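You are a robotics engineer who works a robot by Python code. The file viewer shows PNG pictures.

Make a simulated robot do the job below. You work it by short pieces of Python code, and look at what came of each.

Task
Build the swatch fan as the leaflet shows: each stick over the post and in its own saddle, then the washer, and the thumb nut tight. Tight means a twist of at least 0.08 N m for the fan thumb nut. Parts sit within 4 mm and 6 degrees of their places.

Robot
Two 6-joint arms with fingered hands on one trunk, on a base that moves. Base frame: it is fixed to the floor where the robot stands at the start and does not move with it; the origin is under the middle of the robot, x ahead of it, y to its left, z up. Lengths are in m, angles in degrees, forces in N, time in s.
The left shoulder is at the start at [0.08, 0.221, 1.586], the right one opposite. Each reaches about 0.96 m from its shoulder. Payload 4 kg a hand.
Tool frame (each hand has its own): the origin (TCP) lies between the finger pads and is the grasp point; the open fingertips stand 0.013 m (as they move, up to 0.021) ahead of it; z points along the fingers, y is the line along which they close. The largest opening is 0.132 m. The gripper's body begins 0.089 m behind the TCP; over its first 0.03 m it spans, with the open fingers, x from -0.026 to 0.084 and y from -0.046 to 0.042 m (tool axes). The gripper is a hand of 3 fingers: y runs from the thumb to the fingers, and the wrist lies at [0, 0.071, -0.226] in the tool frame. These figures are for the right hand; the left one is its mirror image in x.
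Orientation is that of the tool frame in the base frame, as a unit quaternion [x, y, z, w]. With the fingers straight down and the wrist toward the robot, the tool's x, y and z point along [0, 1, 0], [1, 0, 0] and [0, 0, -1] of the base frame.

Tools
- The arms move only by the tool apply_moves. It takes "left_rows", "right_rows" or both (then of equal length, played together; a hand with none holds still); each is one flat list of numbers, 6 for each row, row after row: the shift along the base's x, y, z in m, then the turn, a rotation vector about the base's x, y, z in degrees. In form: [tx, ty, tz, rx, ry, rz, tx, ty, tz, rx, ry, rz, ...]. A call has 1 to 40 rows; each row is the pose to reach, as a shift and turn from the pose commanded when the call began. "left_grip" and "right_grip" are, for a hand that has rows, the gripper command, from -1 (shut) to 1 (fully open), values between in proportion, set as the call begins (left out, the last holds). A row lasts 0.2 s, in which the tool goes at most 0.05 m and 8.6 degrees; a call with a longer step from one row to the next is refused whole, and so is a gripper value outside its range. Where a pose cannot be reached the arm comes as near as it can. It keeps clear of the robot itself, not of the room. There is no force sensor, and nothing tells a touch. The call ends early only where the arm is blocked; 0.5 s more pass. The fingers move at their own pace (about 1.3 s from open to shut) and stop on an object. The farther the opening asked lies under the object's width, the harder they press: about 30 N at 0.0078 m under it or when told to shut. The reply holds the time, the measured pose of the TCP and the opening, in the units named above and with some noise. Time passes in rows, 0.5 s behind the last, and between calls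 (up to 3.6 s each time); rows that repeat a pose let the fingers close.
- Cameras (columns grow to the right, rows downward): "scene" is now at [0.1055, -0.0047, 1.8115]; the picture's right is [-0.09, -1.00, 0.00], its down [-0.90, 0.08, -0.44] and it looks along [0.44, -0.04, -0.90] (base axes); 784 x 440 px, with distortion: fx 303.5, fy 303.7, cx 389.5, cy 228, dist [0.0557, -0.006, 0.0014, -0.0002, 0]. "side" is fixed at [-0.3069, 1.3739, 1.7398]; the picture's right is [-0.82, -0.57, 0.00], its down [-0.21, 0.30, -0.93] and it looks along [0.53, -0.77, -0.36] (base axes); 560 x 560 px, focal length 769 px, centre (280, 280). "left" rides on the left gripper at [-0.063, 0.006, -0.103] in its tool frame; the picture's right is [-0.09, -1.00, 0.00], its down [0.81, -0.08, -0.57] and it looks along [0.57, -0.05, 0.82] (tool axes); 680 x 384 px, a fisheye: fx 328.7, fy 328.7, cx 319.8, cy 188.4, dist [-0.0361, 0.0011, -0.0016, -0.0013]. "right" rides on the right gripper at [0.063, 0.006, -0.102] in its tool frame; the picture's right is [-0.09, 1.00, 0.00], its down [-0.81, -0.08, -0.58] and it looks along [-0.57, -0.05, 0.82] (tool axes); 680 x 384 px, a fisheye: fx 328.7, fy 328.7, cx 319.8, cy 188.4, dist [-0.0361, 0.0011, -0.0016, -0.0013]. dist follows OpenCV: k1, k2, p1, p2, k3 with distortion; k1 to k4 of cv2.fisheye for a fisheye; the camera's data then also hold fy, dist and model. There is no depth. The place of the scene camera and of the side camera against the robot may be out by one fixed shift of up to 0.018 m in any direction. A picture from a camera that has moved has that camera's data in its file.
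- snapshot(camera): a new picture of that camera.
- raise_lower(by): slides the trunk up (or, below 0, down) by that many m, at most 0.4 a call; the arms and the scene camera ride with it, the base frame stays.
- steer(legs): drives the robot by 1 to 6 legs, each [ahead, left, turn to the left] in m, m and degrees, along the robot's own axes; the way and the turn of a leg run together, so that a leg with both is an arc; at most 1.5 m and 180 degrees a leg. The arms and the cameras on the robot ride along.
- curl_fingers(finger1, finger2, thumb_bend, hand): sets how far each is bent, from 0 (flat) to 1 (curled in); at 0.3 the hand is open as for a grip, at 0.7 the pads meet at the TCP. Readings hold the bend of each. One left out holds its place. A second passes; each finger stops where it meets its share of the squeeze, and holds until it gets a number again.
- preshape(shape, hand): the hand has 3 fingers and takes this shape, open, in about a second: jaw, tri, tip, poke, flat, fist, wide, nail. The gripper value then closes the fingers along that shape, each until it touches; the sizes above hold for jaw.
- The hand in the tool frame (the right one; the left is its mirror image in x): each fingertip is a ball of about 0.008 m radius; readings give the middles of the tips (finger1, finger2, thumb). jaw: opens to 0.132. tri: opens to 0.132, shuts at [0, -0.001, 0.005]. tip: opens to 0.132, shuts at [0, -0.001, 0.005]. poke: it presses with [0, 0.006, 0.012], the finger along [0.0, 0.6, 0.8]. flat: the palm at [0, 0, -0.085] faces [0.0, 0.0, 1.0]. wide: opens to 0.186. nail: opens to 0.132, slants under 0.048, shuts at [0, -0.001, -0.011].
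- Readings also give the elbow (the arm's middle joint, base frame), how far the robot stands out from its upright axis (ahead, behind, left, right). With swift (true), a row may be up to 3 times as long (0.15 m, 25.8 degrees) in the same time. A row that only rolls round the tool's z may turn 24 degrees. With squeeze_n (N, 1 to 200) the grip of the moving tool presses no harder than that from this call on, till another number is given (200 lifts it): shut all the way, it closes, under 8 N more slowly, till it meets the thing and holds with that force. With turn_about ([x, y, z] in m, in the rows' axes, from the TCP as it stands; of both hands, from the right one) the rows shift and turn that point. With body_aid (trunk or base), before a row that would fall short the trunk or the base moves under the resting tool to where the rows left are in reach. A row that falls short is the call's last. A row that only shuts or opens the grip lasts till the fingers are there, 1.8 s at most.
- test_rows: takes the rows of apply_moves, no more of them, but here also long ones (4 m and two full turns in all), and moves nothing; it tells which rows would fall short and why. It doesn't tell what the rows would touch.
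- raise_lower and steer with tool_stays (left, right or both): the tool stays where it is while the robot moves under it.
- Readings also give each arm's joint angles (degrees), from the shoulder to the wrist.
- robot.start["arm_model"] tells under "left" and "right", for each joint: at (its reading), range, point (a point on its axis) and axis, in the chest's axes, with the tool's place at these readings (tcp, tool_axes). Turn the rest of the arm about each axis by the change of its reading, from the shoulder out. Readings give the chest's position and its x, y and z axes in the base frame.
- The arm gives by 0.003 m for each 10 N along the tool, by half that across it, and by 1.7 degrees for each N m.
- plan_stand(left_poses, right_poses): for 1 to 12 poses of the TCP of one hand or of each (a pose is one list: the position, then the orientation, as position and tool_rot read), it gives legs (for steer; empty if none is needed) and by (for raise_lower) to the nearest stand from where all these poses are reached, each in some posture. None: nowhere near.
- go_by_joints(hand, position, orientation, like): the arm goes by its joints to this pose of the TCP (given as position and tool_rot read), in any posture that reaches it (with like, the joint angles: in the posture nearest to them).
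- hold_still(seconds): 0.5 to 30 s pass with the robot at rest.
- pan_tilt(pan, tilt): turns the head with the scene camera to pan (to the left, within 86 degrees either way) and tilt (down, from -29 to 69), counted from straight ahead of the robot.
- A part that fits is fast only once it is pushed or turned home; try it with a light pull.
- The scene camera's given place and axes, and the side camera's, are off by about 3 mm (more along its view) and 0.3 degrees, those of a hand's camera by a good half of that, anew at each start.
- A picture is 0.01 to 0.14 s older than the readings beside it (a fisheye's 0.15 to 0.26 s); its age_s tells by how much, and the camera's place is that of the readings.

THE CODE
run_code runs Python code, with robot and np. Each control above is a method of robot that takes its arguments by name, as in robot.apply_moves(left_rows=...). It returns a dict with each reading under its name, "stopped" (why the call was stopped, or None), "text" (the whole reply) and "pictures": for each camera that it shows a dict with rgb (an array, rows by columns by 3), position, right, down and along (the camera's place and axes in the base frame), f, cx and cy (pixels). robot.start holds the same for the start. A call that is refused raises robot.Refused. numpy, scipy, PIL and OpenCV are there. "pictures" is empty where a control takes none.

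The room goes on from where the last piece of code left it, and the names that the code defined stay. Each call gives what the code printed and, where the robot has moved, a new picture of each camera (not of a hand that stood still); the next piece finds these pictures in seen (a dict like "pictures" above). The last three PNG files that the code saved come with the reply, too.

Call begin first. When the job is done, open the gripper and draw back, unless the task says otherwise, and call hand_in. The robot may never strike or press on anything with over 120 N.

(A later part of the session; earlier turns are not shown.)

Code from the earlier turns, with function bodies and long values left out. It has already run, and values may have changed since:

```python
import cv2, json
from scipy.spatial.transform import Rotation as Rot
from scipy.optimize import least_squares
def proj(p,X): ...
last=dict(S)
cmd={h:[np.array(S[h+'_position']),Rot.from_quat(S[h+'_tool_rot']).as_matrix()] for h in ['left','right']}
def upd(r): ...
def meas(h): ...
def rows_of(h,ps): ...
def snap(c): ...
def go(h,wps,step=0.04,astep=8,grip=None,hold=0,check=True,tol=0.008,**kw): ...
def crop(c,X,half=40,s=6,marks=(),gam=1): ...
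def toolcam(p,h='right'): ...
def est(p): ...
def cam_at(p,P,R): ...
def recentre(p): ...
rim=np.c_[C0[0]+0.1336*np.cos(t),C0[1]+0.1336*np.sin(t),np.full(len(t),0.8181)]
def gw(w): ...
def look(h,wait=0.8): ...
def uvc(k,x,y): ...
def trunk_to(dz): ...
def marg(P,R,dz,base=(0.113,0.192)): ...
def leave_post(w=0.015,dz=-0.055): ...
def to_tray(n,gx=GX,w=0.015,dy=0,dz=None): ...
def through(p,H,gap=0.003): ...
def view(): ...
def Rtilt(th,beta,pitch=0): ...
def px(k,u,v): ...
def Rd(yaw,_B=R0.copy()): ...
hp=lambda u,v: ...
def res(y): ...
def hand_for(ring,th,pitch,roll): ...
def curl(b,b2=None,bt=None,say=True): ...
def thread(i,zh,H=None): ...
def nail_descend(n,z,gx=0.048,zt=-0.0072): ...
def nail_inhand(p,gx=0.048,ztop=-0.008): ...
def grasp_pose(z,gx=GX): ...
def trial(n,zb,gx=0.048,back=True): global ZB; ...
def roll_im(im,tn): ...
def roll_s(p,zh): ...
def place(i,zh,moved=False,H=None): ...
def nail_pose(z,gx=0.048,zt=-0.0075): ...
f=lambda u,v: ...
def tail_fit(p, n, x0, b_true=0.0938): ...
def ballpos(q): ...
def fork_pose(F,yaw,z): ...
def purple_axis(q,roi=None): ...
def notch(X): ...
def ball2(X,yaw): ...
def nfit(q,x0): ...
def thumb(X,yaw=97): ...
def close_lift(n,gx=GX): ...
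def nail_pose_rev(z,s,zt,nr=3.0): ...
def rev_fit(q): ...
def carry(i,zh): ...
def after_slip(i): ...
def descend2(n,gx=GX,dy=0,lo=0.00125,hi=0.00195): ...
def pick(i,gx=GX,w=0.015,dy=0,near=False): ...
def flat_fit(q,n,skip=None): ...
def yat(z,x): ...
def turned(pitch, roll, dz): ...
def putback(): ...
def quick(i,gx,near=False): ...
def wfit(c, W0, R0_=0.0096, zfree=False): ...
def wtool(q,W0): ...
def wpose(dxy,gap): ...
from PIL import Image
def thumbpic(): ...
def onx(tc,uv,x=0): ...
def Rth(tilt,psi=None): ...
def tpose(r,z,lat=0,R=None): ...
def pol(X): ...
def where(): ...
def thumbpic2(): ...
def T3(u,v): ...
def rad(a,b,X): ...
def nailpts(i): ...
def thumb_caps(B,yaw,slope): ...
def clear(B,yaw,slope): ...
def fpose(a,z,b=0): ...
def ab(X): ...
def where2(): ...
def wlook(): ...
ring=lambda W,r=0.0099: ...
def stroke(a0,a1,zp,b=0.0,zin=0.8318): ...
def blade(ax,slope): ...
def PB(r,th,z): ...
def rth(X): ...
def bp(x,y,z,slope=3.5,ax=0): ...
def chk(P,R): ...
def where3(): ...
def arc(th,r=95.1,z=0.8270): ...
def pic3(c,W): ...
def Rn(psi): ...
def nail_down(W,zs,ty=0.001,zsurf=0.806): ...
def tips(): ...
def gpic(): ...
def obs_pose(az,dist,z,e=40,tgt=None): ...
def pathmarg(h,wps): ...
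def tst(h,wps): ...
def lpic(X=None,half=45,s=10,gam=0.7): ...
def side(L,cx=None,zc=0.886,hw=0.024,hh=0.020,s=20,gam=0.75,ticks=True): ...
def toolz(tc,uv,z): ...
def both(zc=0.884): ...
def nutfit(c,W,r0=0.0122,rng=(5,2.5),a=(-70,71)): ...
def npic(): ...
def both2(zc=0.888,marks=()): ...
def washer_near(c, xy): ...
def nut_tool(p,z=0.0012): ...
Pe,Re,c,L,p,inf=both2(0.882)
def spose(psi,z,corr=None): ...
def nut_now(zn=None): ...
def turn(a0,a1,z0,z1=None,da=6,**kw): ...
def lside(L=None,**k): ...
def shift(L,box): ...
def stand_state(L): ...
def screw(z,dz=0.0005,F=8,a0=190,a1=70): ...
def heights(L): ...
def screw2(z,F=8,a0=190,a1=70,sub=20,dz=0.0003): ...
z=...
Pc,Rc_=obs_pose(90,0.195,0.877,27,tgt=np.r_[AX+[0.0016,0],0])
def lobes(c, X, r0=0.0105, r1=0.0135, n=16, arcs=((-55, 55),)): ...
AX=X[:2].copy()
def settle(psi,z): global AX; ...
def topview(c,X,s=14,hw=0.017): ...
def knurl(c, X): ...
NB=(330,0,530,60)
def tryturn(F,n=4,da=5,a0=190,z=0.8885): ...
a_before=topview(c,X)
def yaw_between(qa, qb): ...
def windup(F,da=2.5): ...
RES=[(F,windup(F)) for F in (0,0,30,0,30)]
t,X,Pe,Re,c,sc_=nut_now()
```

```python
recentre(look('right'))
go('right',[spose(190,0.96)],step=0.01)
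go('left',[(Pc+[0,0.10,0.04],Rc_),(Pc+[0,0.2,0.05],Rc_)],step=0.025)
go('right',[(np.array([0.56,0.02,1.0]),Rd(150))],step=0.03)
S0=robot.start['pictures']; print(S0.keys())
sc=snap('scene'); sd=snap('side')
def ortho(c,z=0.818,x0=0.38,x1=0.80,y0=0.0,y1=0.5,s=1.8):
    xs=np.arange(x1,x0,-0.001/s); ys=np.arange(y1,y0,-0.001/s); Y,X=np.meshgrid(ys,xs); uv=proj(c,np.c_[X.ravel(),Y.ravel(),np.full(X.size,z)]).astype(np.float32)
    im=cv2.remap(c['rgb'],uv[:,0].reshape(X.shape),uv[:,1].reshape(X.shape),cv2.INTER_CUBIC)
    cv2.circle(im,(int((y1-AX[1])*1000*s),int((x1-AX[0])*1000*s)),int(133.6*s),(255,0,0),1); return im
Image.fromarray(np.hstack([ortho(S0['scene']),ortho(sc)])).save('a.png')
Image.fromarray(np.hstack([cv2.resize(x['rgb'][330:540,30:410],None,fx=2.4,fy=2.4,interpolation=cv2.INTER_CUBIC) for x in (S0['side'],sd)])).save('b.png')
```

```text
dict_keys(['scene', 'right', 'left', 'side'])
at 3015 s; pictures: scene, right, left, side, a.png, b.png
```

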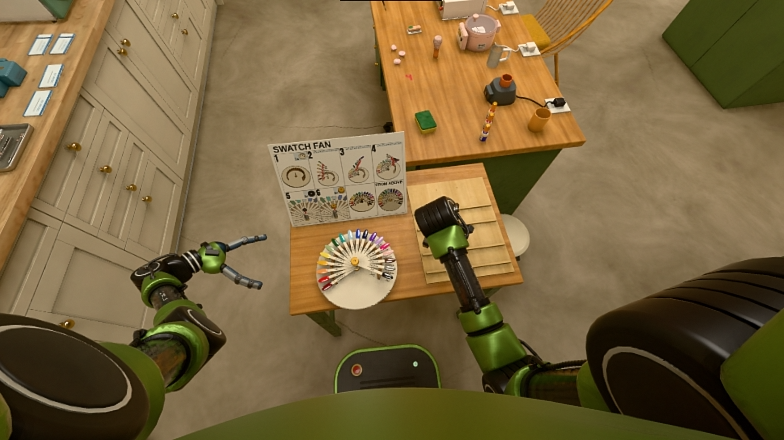

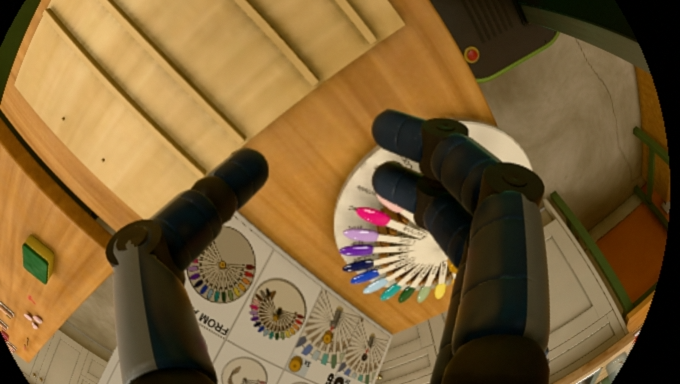

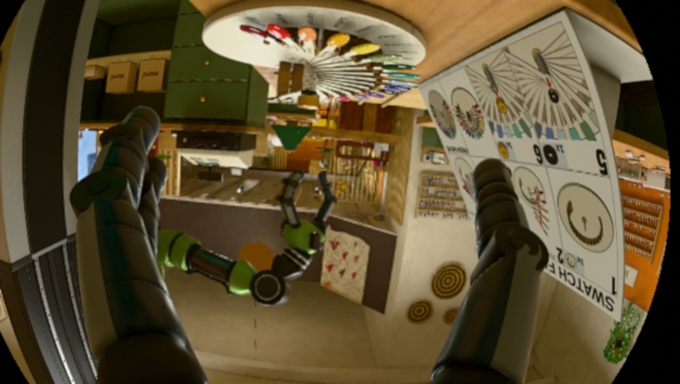

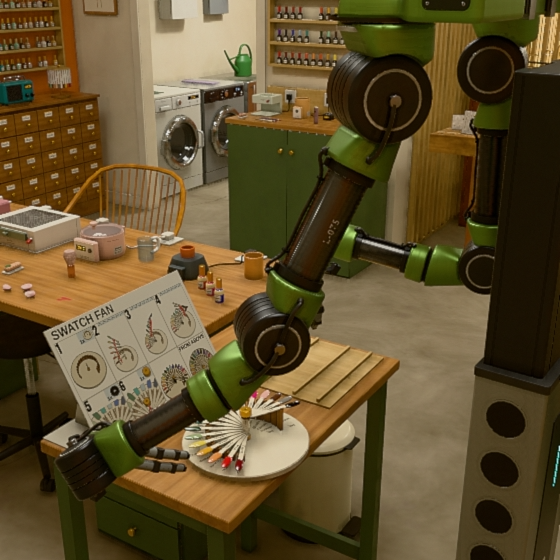

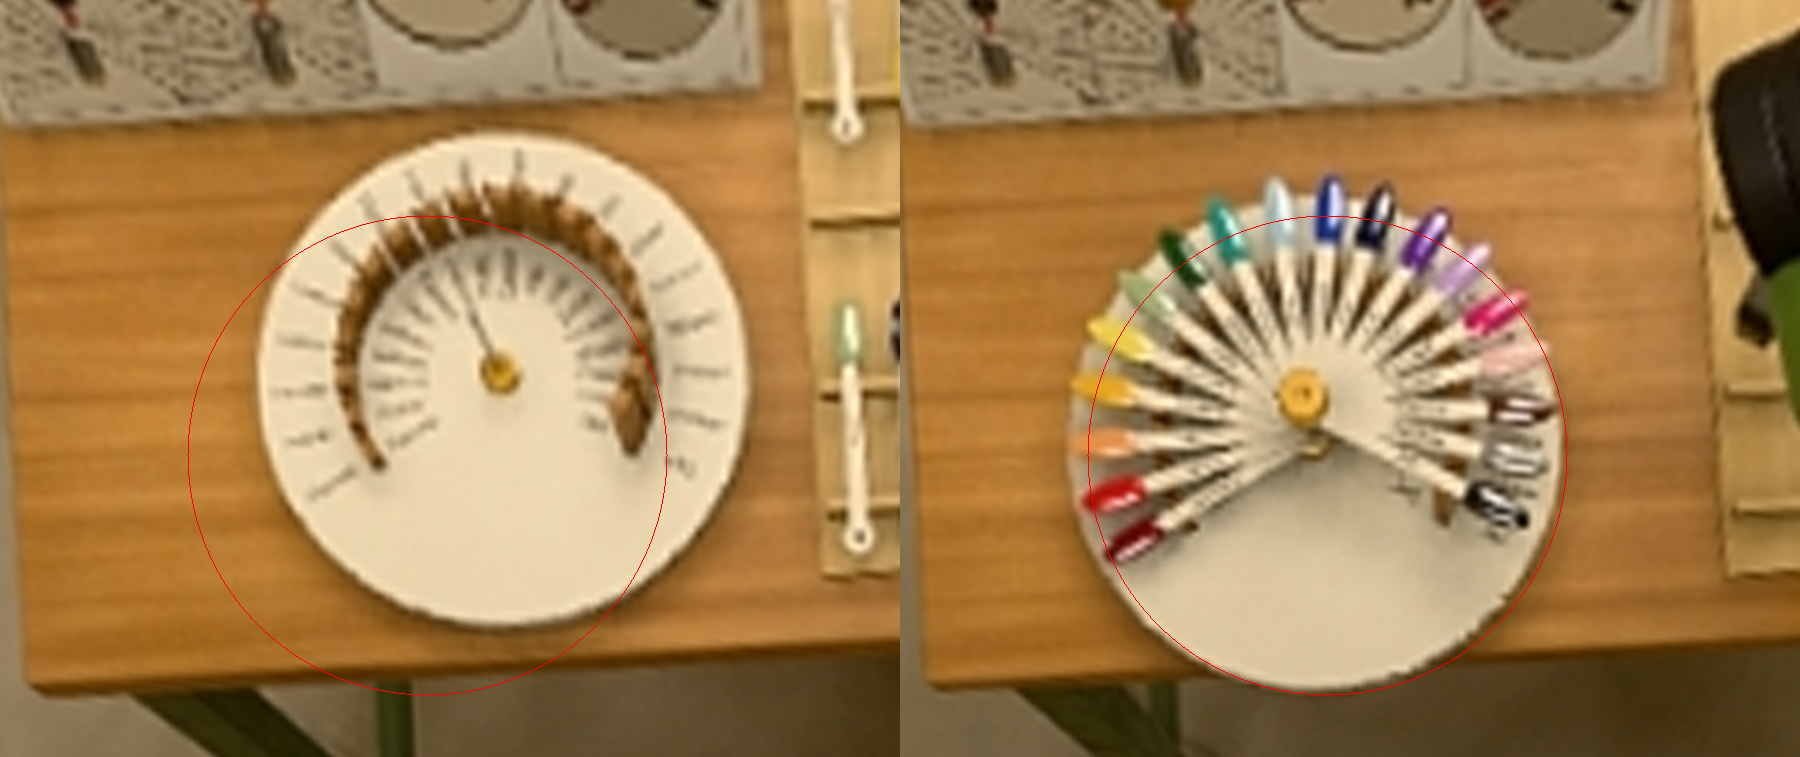

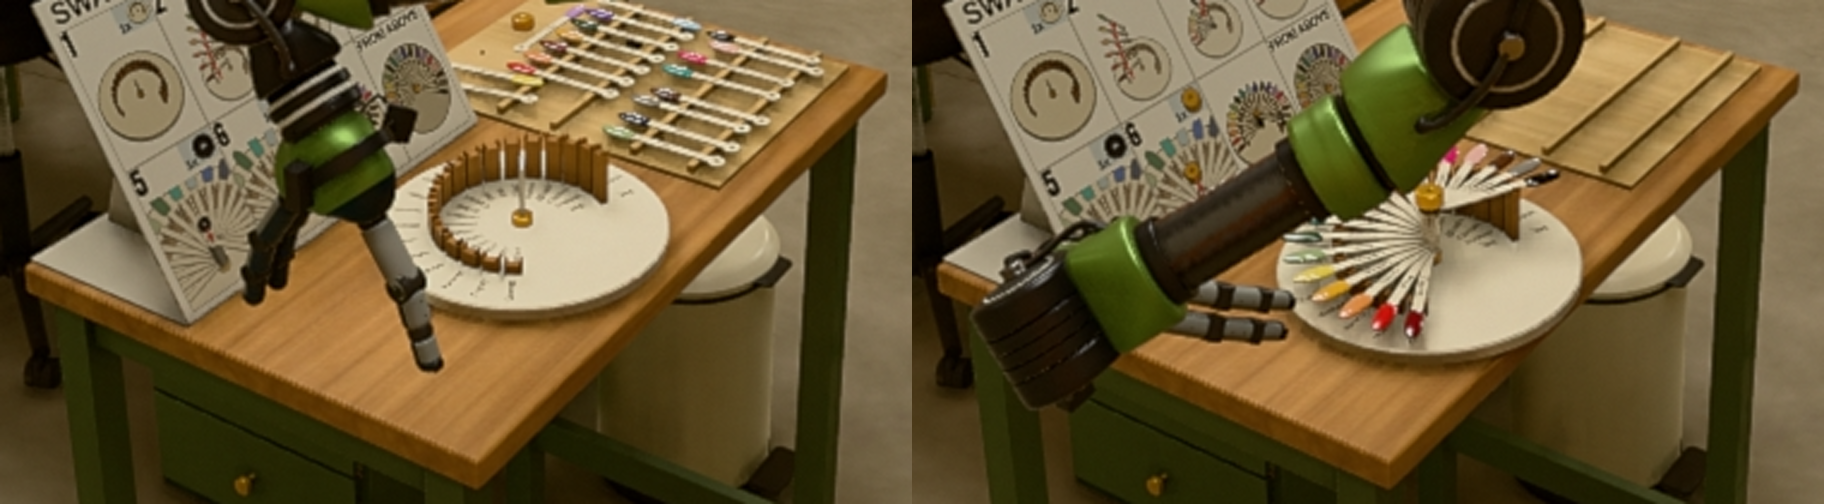

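```python
C0=AX.copy(); thp=142; er=np.array([np.cos(np.radians(thp)),np.sin(np.radians(thp)),0])
def ppose(r,z,psi): return np.r_[C0,z]+er*r,Rd(psi)
for psi in (52,232):
    print(psi,[[round(marg(*ppose(r,z,psi),dz)) for r,z in ((0.17,0.90),(0.165,0.82),(0.12,0.82))] for dz in (-0.005,-0.05,-0.1)])
print(meas('left')[0],last['left_elbow'])
```

```text
52 [[4, -53, -53], [-6, 17, 15], [-16, 0, -1]]
232 [[7, 11, -3], [5, 7, -4], [4, 5, -4]]
[0.5533 0.5354 0.9366] [0.2929, 0.523, 1.2346]
at 3015 s; pictures: none, as the robot has not moved
```

```python
go('right',[(np.array([0.50,0.10,0.98]),Rd(150))],step=0.03,grip=1,squeeze_n=30)
upd(robot.preshape(shape='jaw',hand='right')); curl(0.4,0.4,0.88); upd(robot.hold_still(seconds=1.0)); print(tips())
ft=np.mean(last['right_fingertips'][:2],0); et=np.array([-er[1],er[0],0])
def ppose(r,z,tilt=10):
    R=Rot.from_rotvec(et*np.radians(tilt)).as_matrix()@Rd(thp); return np.r_[C0,z]+er*r-R@ft,R
P,R=ppose(0.141,0.8145); print('thumb',P+R@np.array(last['right_fingertips'][2]),'wrist',P+R@[0,0.071,-0.226])
print([[round(marg(*ppose(r,z),dz)) for r,z in ((0.16,0.93),(0.16,0.815),(0.108,0.815))] for dz in (-0.005,-0.05)])
print(tst('right',[(np.array([0.45,0.2,0.96]),Rd(145)),ppose(0.16,0.93),ppose(0.16,0.815),ppose(0.108,0.815)]))
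```

```text
curl 0.4 0.0352 [[12.6, 57.8, 5.8], [-13.3, 57.8, 6.2], [-0.5, 11.2, -8.4]]
[[12.6, 57.8, 5.8], [-13.3, 57.8, 6.2], [0.0, 14.6, -10.7]]
thumb [0.4669 0.3249 0.8384] wrist [0.3936 0.3821 1.0407]
[[18, 28, 34], [13, 28, 31]]
OK
at 3020 s; pictures: scene, right, side
```

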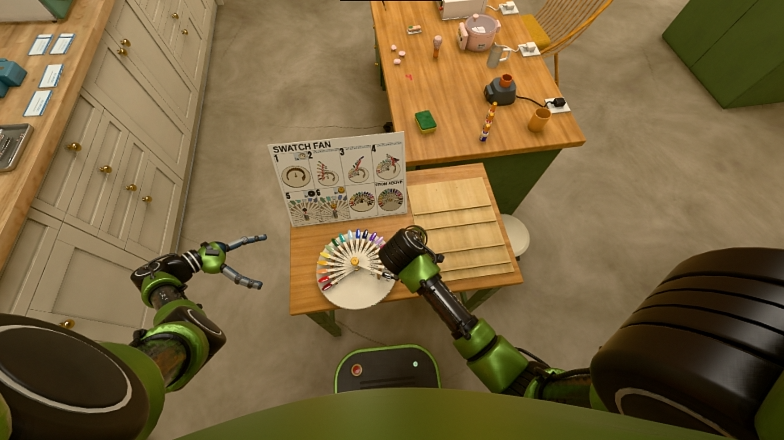

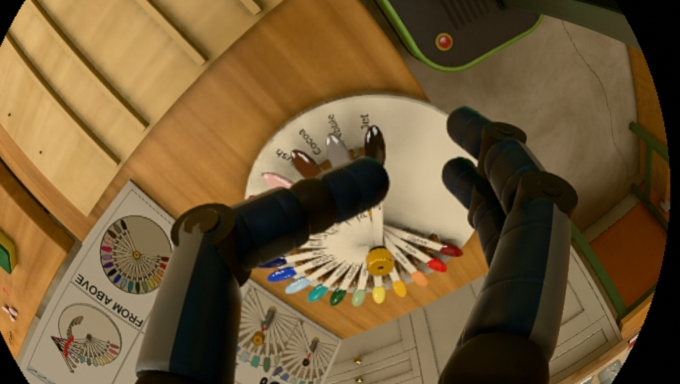

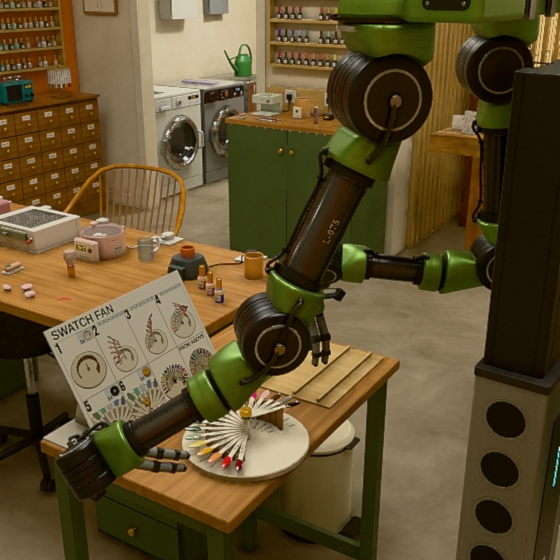

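```python
go('left',[(cmd['left'][0]+[0.0,0.08,0.0],cmd['left'][1])],step=0.03)
go('right',[(np.array([0.45,0.2,0.96]),Rd(145)),ppose(0.158,0.93)],step=0.03,astep=5)
recentre(look('right'))
go('right',[ppose(0.155,0.83)],step=0.015); recentre(look('right'))
go('right',[ppose(0.152,0.8148)],step=0.004)
p=look('right'); Pe,Re=est(p); c=cam_at(p,Pe,Re); print(Pe+Re@ft,Pe-cmd['right'][0],tips())
rim=np.array([np.r_[C0,0.818]+0.1336*np.array([np.cos(a),np.sin(a),0]) for a in np.radians(np.arange(100,190,2.))])
Image.fromarray(crop(c,np.r_[C0,0.818]+er*0.12,130,4,marks=[(rim,(255,0,0))],gam=0.7)[0]).save('a.png')
```

```text
Traceback (most recent call last):
  File "code375", line 1, in <module>
    go('left',[(cmd['left'][0]+[0.0,0.08,0.0],cmd['left'][1])],step=0.03)
    ~~^^^^^^^^^^^^^^^^^^^^^^^^^^^^^^^^^^^^^^^^^^^^^^^^^^^^^^^^^^^^^^^^^^^
  File "code20", line 9, in go
    if 'every row is in reach' not in t: raise Short(t)
                                         ^^^^^^^^^^^^^^
Short: left hand would fall short: row 3 (row 3: the arm is stretched; short by 0.023 m and 0.0 degrees; the last pose is in reach with the trunk moved by -0.1 m; with body_aid the robot looks for a place from which the rows are in reach)
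left fingertips at the last pose, as now bent (base frame): [[0.48, 0.616, 0.924], [0.48, 0.605, 0.945], [0.629, 0.612, 0.935]]
at 3020 s; pictures: scene, side
```

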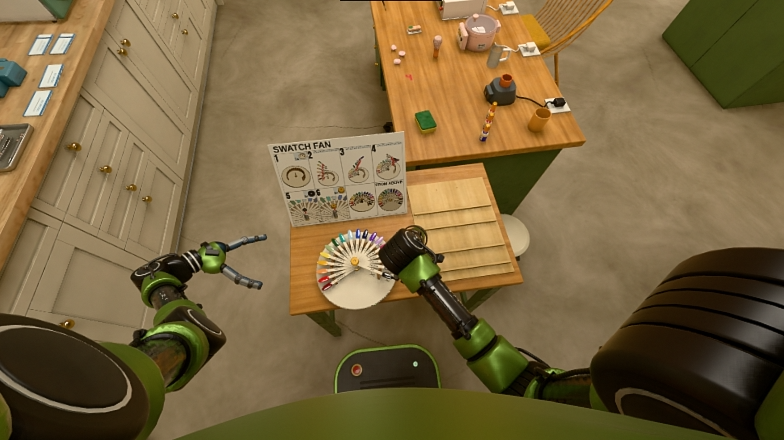

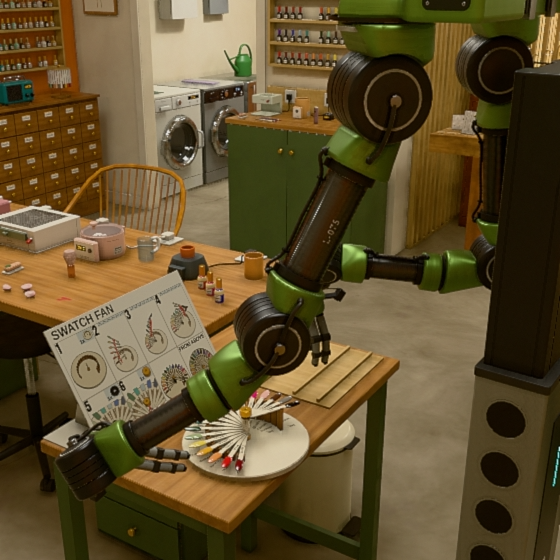

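```python
go('left',[(cmd['left'][0]+[-0.02,0.07,0.08],cmd['left'][1])],step=0.03)
go('right',[(np.array([0.45,0.2,0.96]),Rd(145)),ppose(0.158,0.93)],step=0.03,astep=5)
recentre(look('right'))
go('right',[ppose(0.155,0.83)],step=0.015); recentre(look('right'))
go('right',[ppose(0.152,0.8148)],step=0.004)
p=look('right'); Pe,Re=est(p); c=cam_at(p,Pe,Re); print(Pe+Re@ft,Pe-cmd['right'][0],tips())
rim=np.array([np.r_[C0,0.818]+0.1336*np.array([np.cos(a),np.sin(a),0]) for a in np.radians(np.arange(100,190,2.))])
Image.fromarray(crop(c,np.r_[C0,0.818]+er*0.12,130,4,marks=[(rim,(255,0,0))],gam=0.7)[0]).save('a.png')
```

```text
[0.4269 0.3568 0.8152] [-0.0004  0.0004  0.0007] [[12.6, 57.8, 5.8], [-13.3, 57.8, 6.2], [0.0, 14.6, -10.7]]
at 3029 s; pictures: scene, right, left, side, a.png
```

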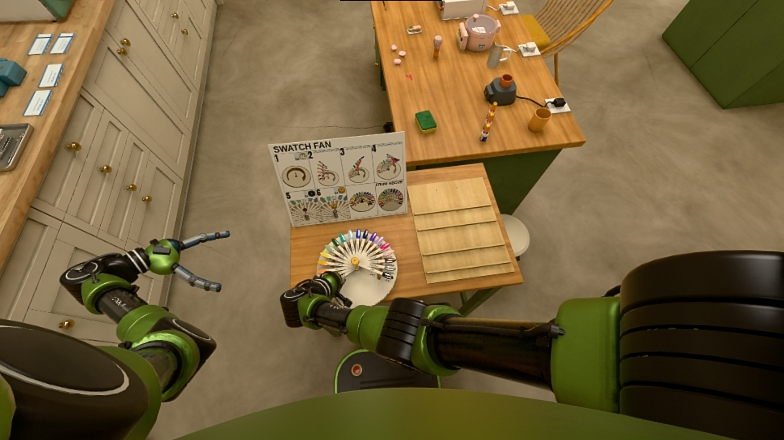

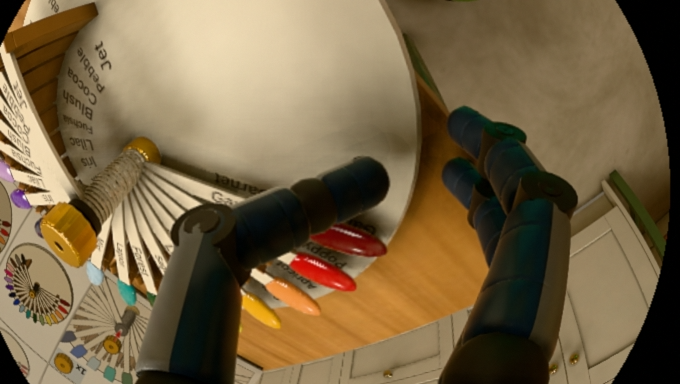

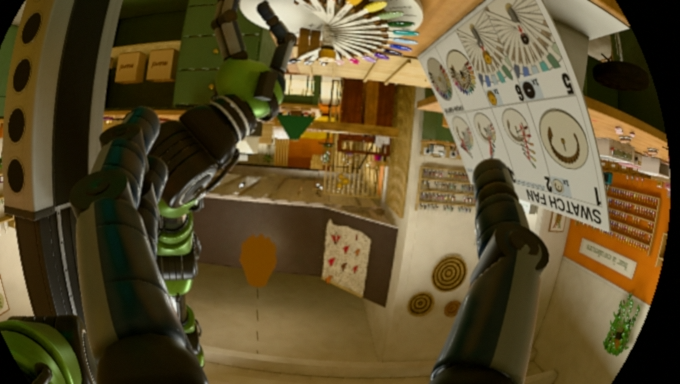

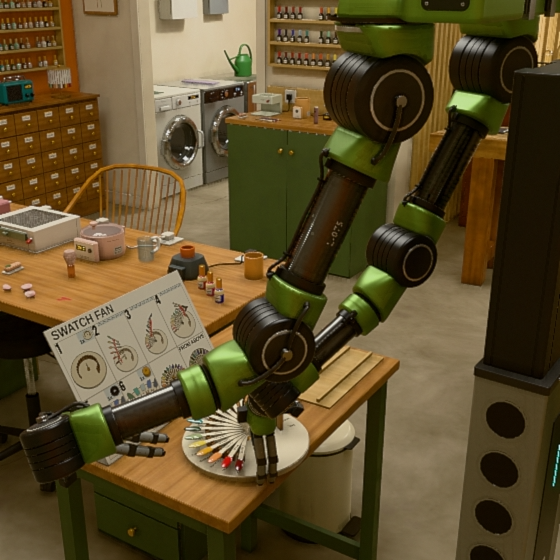

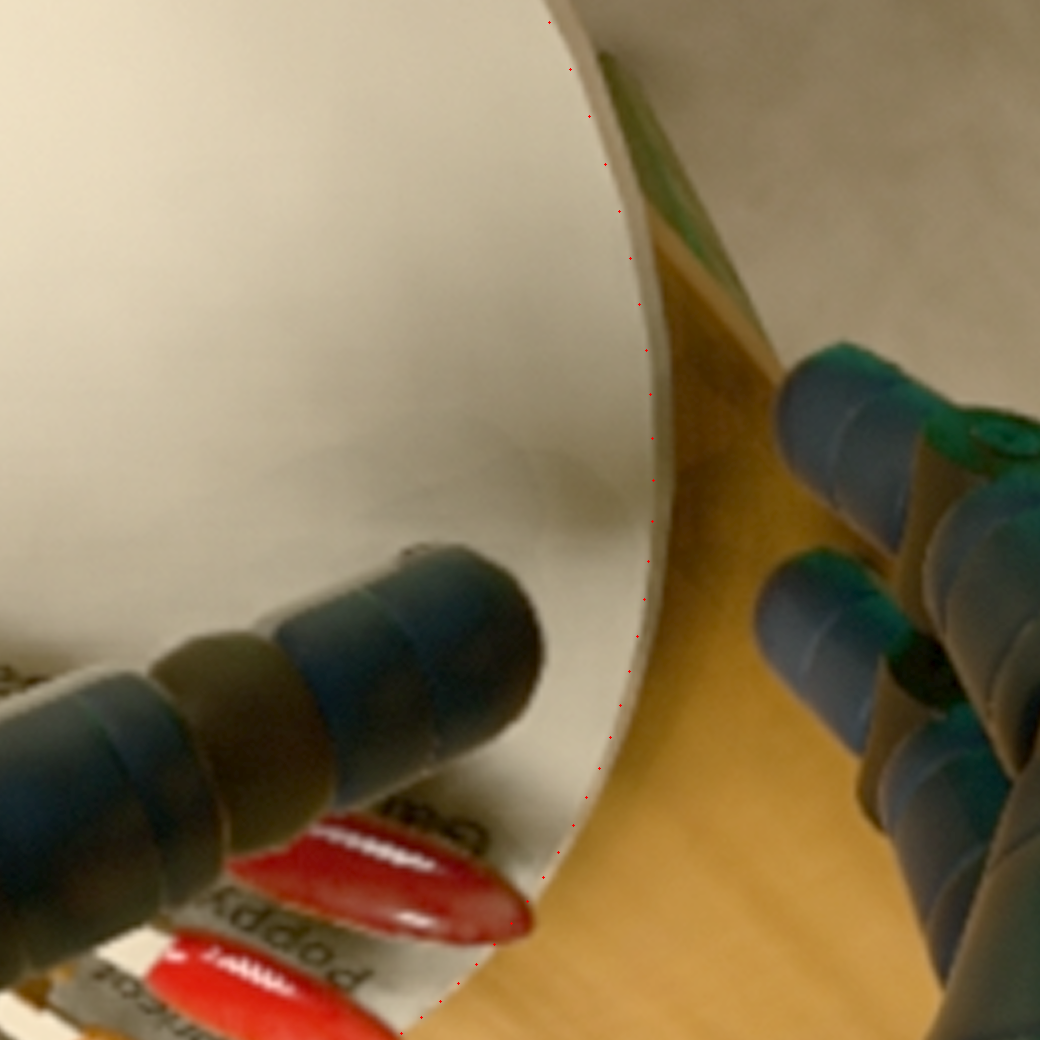

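```python
go('right',[ppose(0.132,0.8142)],step=0.0015)
p=look('right'); Pe,Re=est(p); c=cam_at(p,Pe,Re); print(Pe+Re@ft,Pe-cmd['right'][0],tips())
Image.fromarray(crop(c,np.r_[C0,0.818]+er*0.11,130,4,marks=[(rim,(255,0,0)),(rim-er*0.01,(0,255,0))],gam=0.7)[0]).save('a.png')
```

```text
[0.4412 0.3471 0.8166] [-0.0016  0.003   0.0018] [[12.5, 62.3, 2.9], [-12.3, 62.1, 6.0], [0.0, 14.6, -10.7]]
at 3033 s; pictures: scene, right, side, a.png
```

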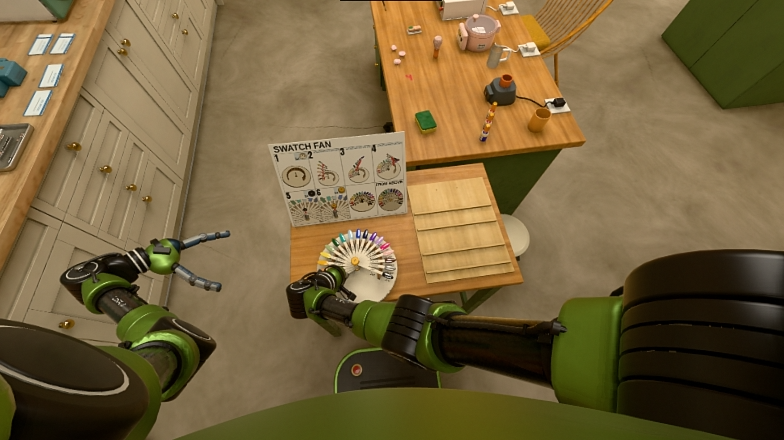

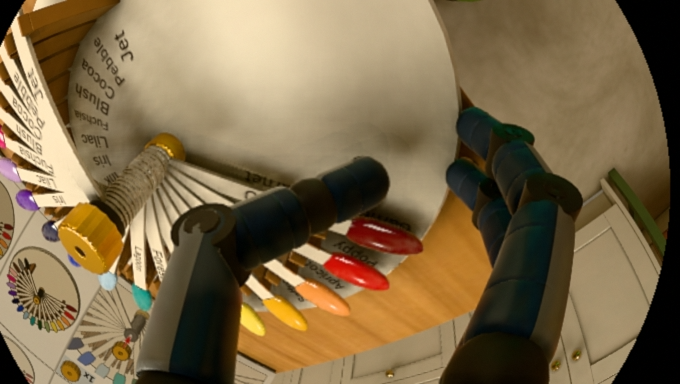

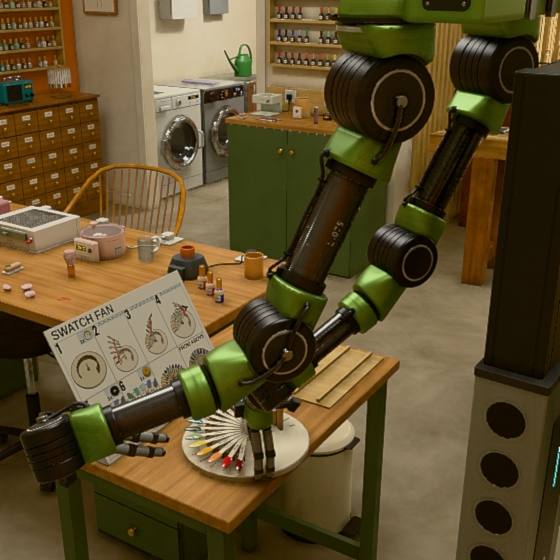

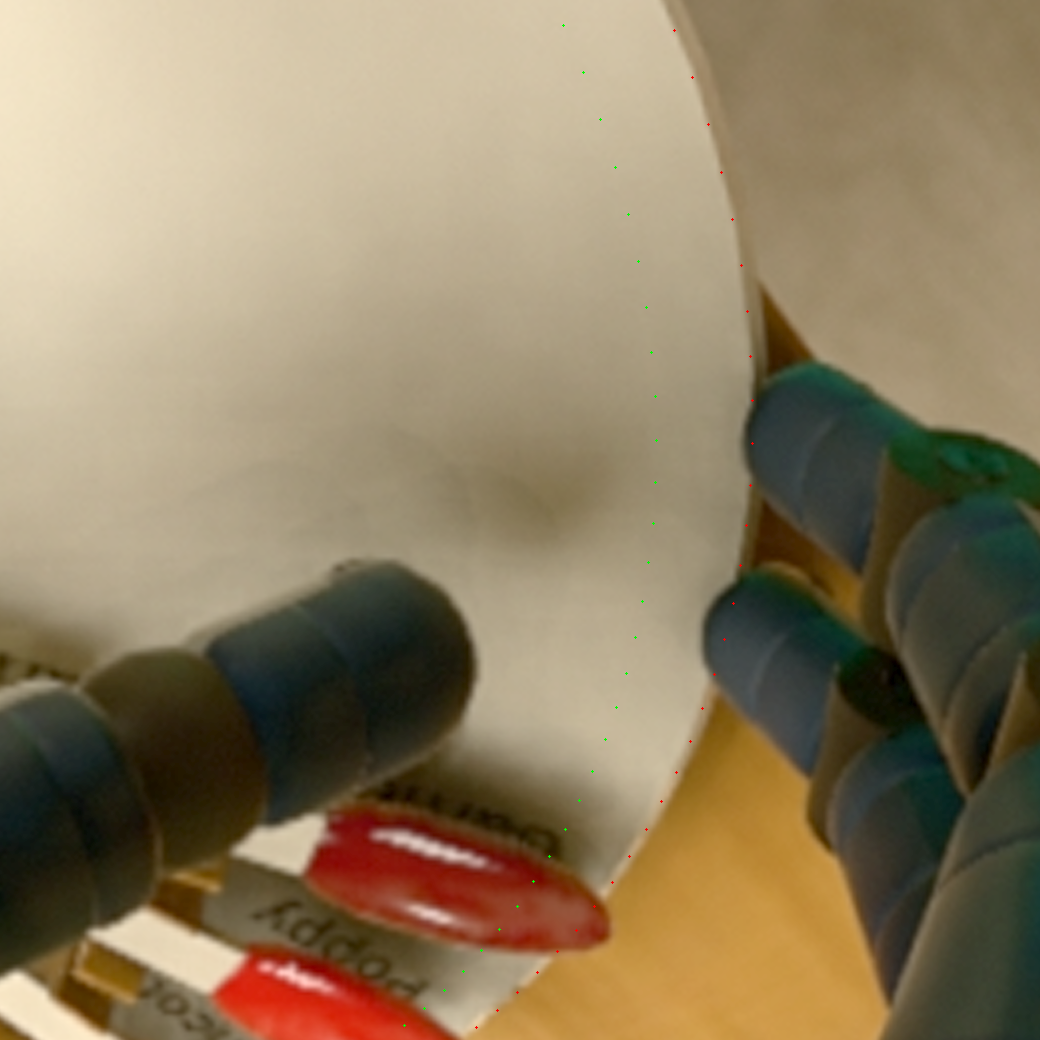

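```python
def pushto(r,z):
    go('right',[ppose(r,z)],step=0.0015)
    p=look('right'); Pe,Re=est(p); c=cam_at(p,Pe,Re); print((Pe+Re@np.mean(last['right_fingertips'][:2],0)).round(4),((Pe-cmd['right'][0])*1000).round(1),tips()); return c
c=pushto(0.122,0.8122)
Image.fromarray(crop(c,np.r_[C0,0.818]+er*0.10,130,4,marks=[(rim,(255,0,0)),(rim-er*0.01,(0,255,0))],gam=0.7)[0]).save('a.png')
```

```text
Traceback (most recent call last):
  File "code378", line 4, in <module>
    c=pushto(0.122,0.8122)
  File "code378", line 2, in pushto
    go('right',[ppose(r,z)],step=0.0015)
    ~~^^^^^^^^^^^^^^^^^^^^^^^^^^^^^^^^^^
  File "code20", line 17, in go
    raise Short('did not arrive: '+r['text'][:400]+str(P-cmd[h][0]))
Short: did not arrive: time_s: 3035.1
left_position: [0.5329, 0.6051, 1.017]
left_tool_rot: [-0.602, 0.602, -0.37, -0.371]
left_gripper_width: 0.1316
left_shape: jaw
left_bend: [0.3, 0.3, 0.29]
left_fingertips: [[-0.0117, 0.0735, 0.005], [0.0121, 0.0745, 0.0052], [0.0, -0.0755, 0.0044]]
left_joint angles: [55.1, 18.1, 0.0, 58.7, -112.7, 96.4, -34.7]
left_elbow: [0.2767, 0.5385, 1.2335]
right_position: [0.4908, 0.31, 0.8[-0.0038  0.0068  0.0056]
at 3035 s; pictures: scene, right, side
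```

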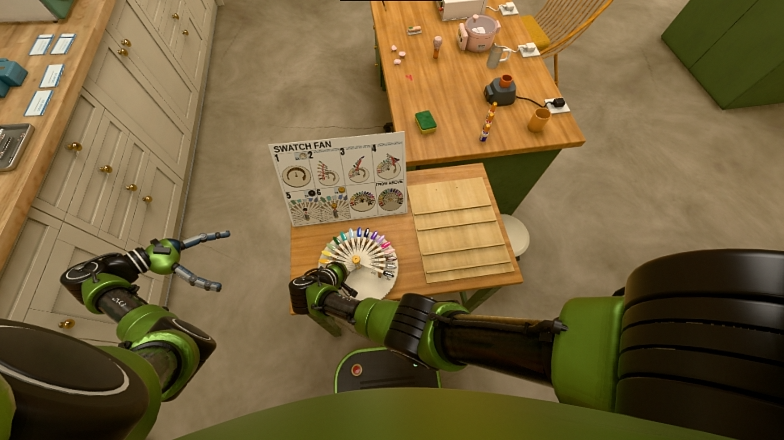

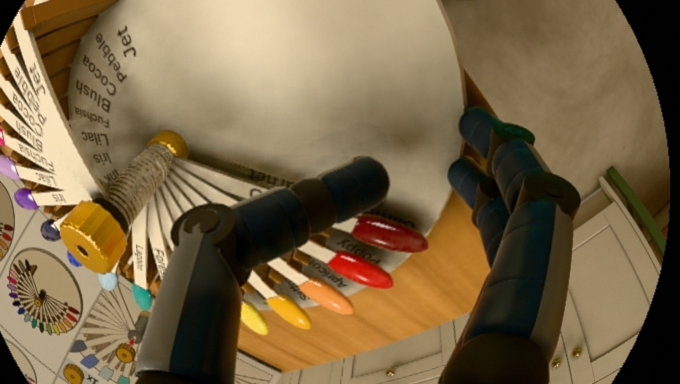

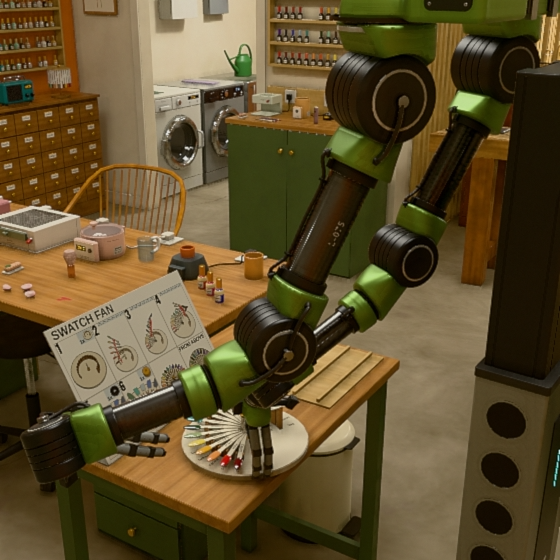

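```python
print(tips(),meas('right')[0]-cmd['right'][0])
go('right',[ppose(0.134,0.8175),ppose(0.155,0.820)],step=0.003,check=False,tol=0.02)
print((recentre(look('right'))*1000).round(1),tips())
p=look('right'); Pe,Re=est(p); c=cam_at(p,Pe,Re)
Image.fromarray(crop(c,np.r_[C0,0.818]+er*0.11,130,4,marks=[(rim,(255,0,0)),(rim-er*0.01,(0,255,0))],gam=0.7)[0]).save('a.png')
```

```text
[[11.8, 62.6, 4.8], [-11.3, 60.3, 6.1], [0.0, 14.6, -10.7]] [-0.0038  0.0068  0.0056]
[-0.2  0.8  0.7] [[12.0, 45.1, 7.4], [-12.6, 57.6, 5.7], [0.0, 14.6, -10.7]]
at 3040 s; pictures: scene, right, side, a.png
```

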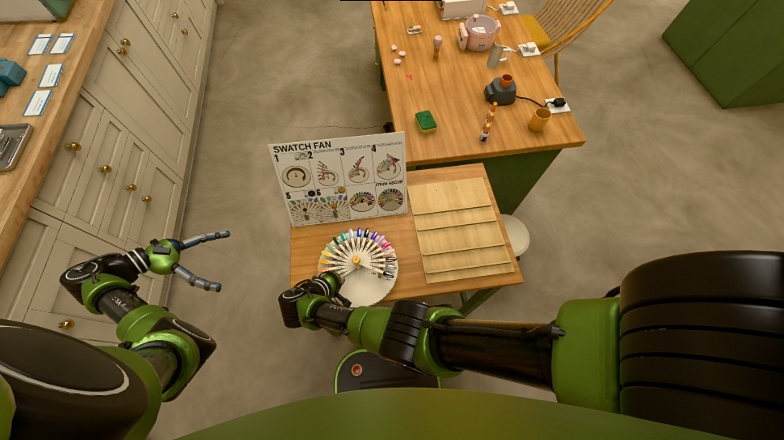

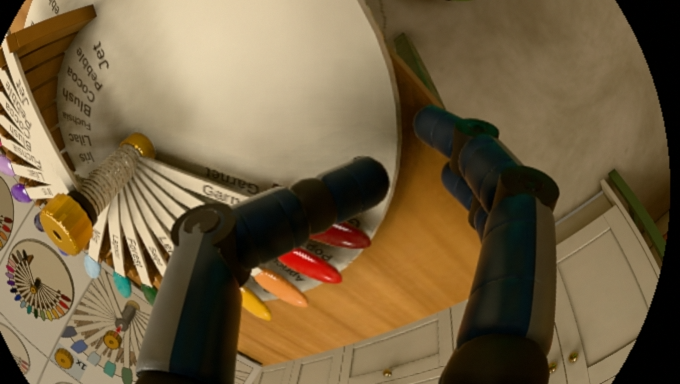

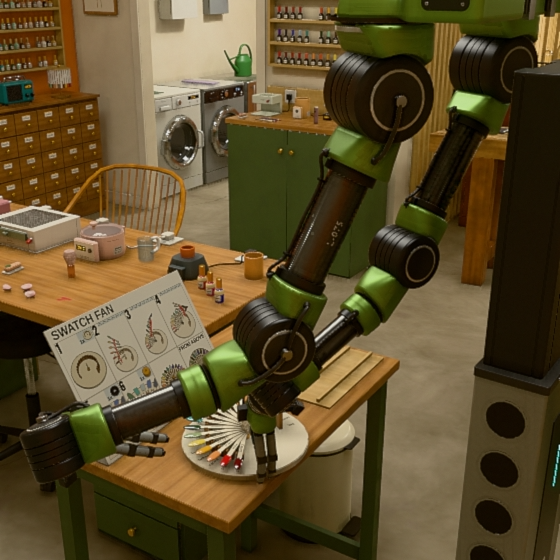

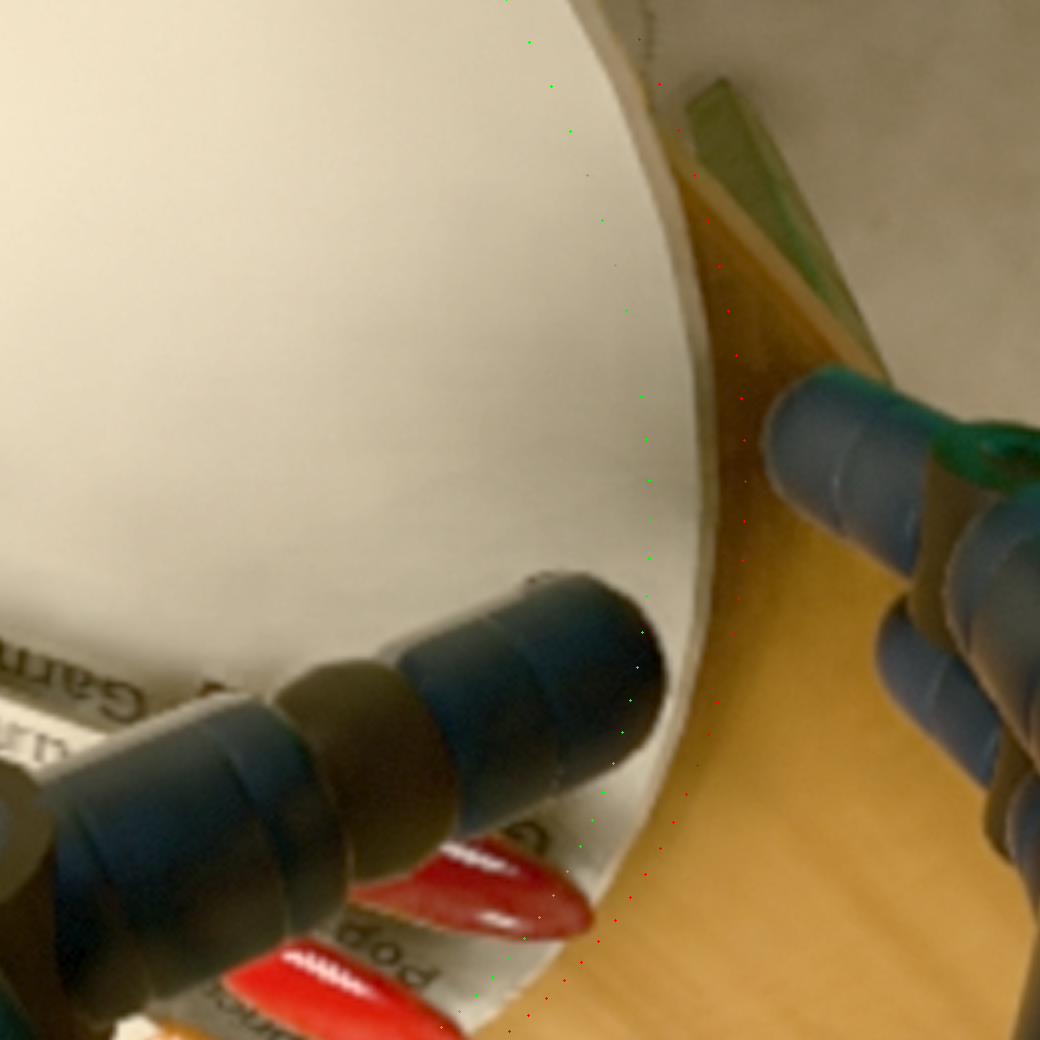

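```python
go('right',[ppose(0.16,0.90)],step=0.015)
upd(robot.preshape(shape='jaw',hand='right'))
go('right',[ppose(0.16,0.905)],grip=gw(0.07),hold=6); print(tips())
ft=np.mean(last['right_fingertips'][:2],0); C0=C0-er[:2]*0.005; rim=rim-er*0.005
P,R=ppose(0.142,0.8135,18); print('thumb',P+R@np.array(last['right_fingertips'][2]),marg(P,R,-0.005))
go('right',[ppose(0.152,0.88,18),ppose(0.150,0.825,18)],step=0.015,astep=4); recentre(look('right'))
z=0.8135; go('right',[ppose(0.146,z,18)],step=0.003)
for r in np.arange(0.143,0.125,-0.003):
    go('right',[ppose(r,z,18)],step=0.001,check=False,tol=0.02); p=look('right'); Pe,Re=est(p); lag=(Pe-cmd['right'][0])*1000; b=Pe+Re@np.mean(last['right_fingertips'][:2],0)
    print(round(r*1000),'ball r',round((b[:2]-C0)@er[:2]*1000,1),'z',b[2].round(4),'lag out',round(lag@er,1),'up',lag[2].round(1),tips()[:2])
    if lag@er>5: break
    if lag[2]>0.3: z=min(z+lag[2]/1000*0.8,0.8175)
c=cam_at(p,Pe,Re); Image.fromarray(crop(c,np.r_[C0,0.818]+er*0.11,130,4,marks=[(rim,(255,0,0)),(rim-er*0.01,(0,255,0))],gam=0.7)[0]).save('a.png')
```

```text
[[12.3, 42.6, 4.5], [-11.8, 42.7, 4.8], [-0.2, -42.9, 3.4]]
thumb [0.5031 0.2976 0.8411] -50.785835947001374
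Traceback (most recent call last):
  File "code380", line 7, in <module>
    z=0.8135; go('right',[ppose(0.146,z,18)],step=0.003)
              ~~^^^^^^^^^^^^^^^^^^^^^^^^^^^^^^^^^^^^^^^^
  File "code20", line 9, in go
    if 'every row is in reach' not in t: raise Short(t)
                                         ^^^^^^^^^^^^^^
Short: right hand would fall short: row 3, 4 (row 3: the arm is stretched; short by 0.004 m and 0.0 degrees; the last pose is in reach with the trunk moved by -0.1 m; with body_aid the robot looks for a place from which the rows are in reach)
right fingertips at the last pose, as now bent (base frame): [[0.428, 0.341, 0.813], [0.443, 0.36, 0.813], [0.501, 0.3, 0.841]]
at 3047 s; pictures: scene, right, side
```

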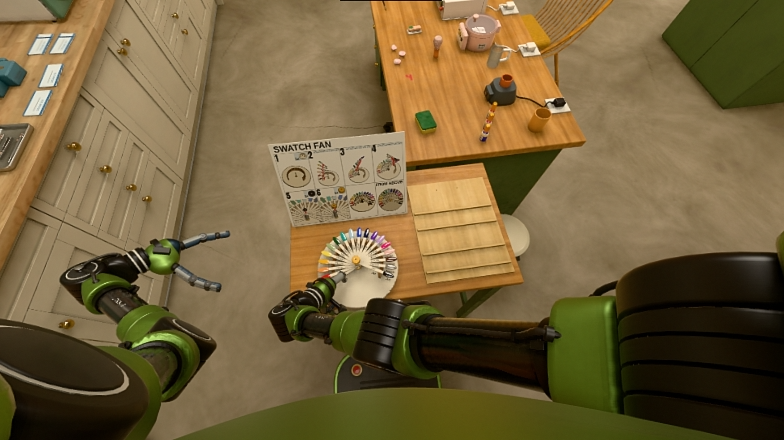

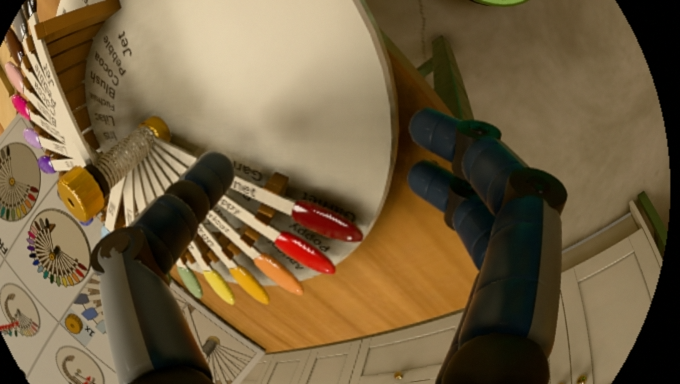

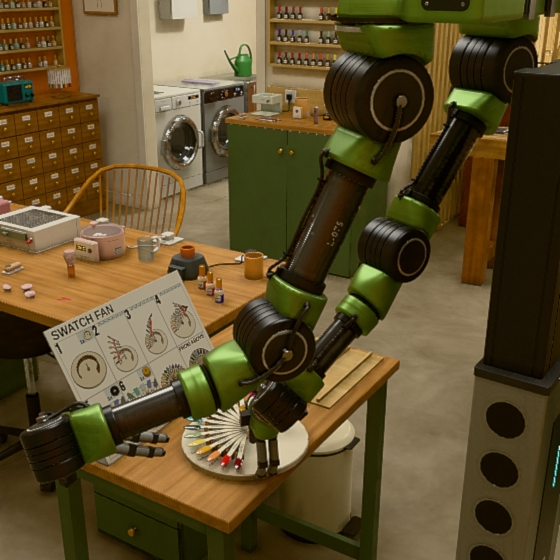

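```python
go('right',[ppose(0.154,0.84,18)],step=0.01)
trunk_to(-0.065)
go('right',[ppose(0.150,0.822,18)],step=0.01); recentre(look('right'))
z=0.8135; go('right',[ppose(0.146,z,18)],step=0.003)
def pushsteps(rs):
    global z
    for r in rs:
        go('right',[ppose(r,z,18)],step=0.001,check=False,tol=0.02); p=look('right'); Pe,Re=est(p); lag=(Pe-cmd['right'][0])*1000; b=Pe+Re@np.mean(last['right_fingertips'][:2],0)
        print(round(r*1000),'ball r',round((b[:2]-C0)@er[:2]*1000,1),'z',b[2].round(4),'lag out',round(lag@er,1),'up',lag[2].round(1),tips()[:2])
        if lag@er>5: break
        if lag[2]>0.3: z=min(z+lag[2]/1000*0.8,0.8175)
    c=cam_at(p,Pe,Re); Image.fromarray(crop(c,np.r_[C0,0.818]+er*0.10,130,4,marks=[(rim,(255,0,0)),(rim-er*0.01,(0,255,0)),(rim-er*0.02,(0,0,255))],gam=0.7)[0]).save('a.png')
pushsteps(np.arange(0.143,0.127,-0.003))
```

```text
trunk -0.065 [ 0.2  0.  -0.4]
143 ball r 143.4 z 0.8134 lag out -0.1 up 0.0 [[12.4, 43.4, 4.8], [-11.8, 42.7, 4.8]]
140 ball r 141.4 z 0.813 lag out 0.6 up -0.0 [[12.7, 44.4, 5.2], [-11.8, 42.7, 4.8]]
137 ball r 139.8 z 0.813 lag out 1.4 up -0.2 [[12.2, 44.4, 4.6], [-11.6, 43.7, 5.0]]
134 ball r 138.7 z 0.8134 lag out 3.2 up 0.1 [[12.2, 44.4, 4.6], [-11.9, 43.8, 4.9]]
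131 ball r 133.4 z 0.8144 lag out 2.5 up 0.6 [[12.4, 42.8, 5.0], [-11.7, 42.0, 4.5]]
128 ball r 132.3 z 0.8139 lag out 2.7 up 0.5 [[12.1, 44.5, 5.3], [-12.1, 44.2, 5.2]]
at 3066 s; pictures: scene, right, left, side, a.png
```

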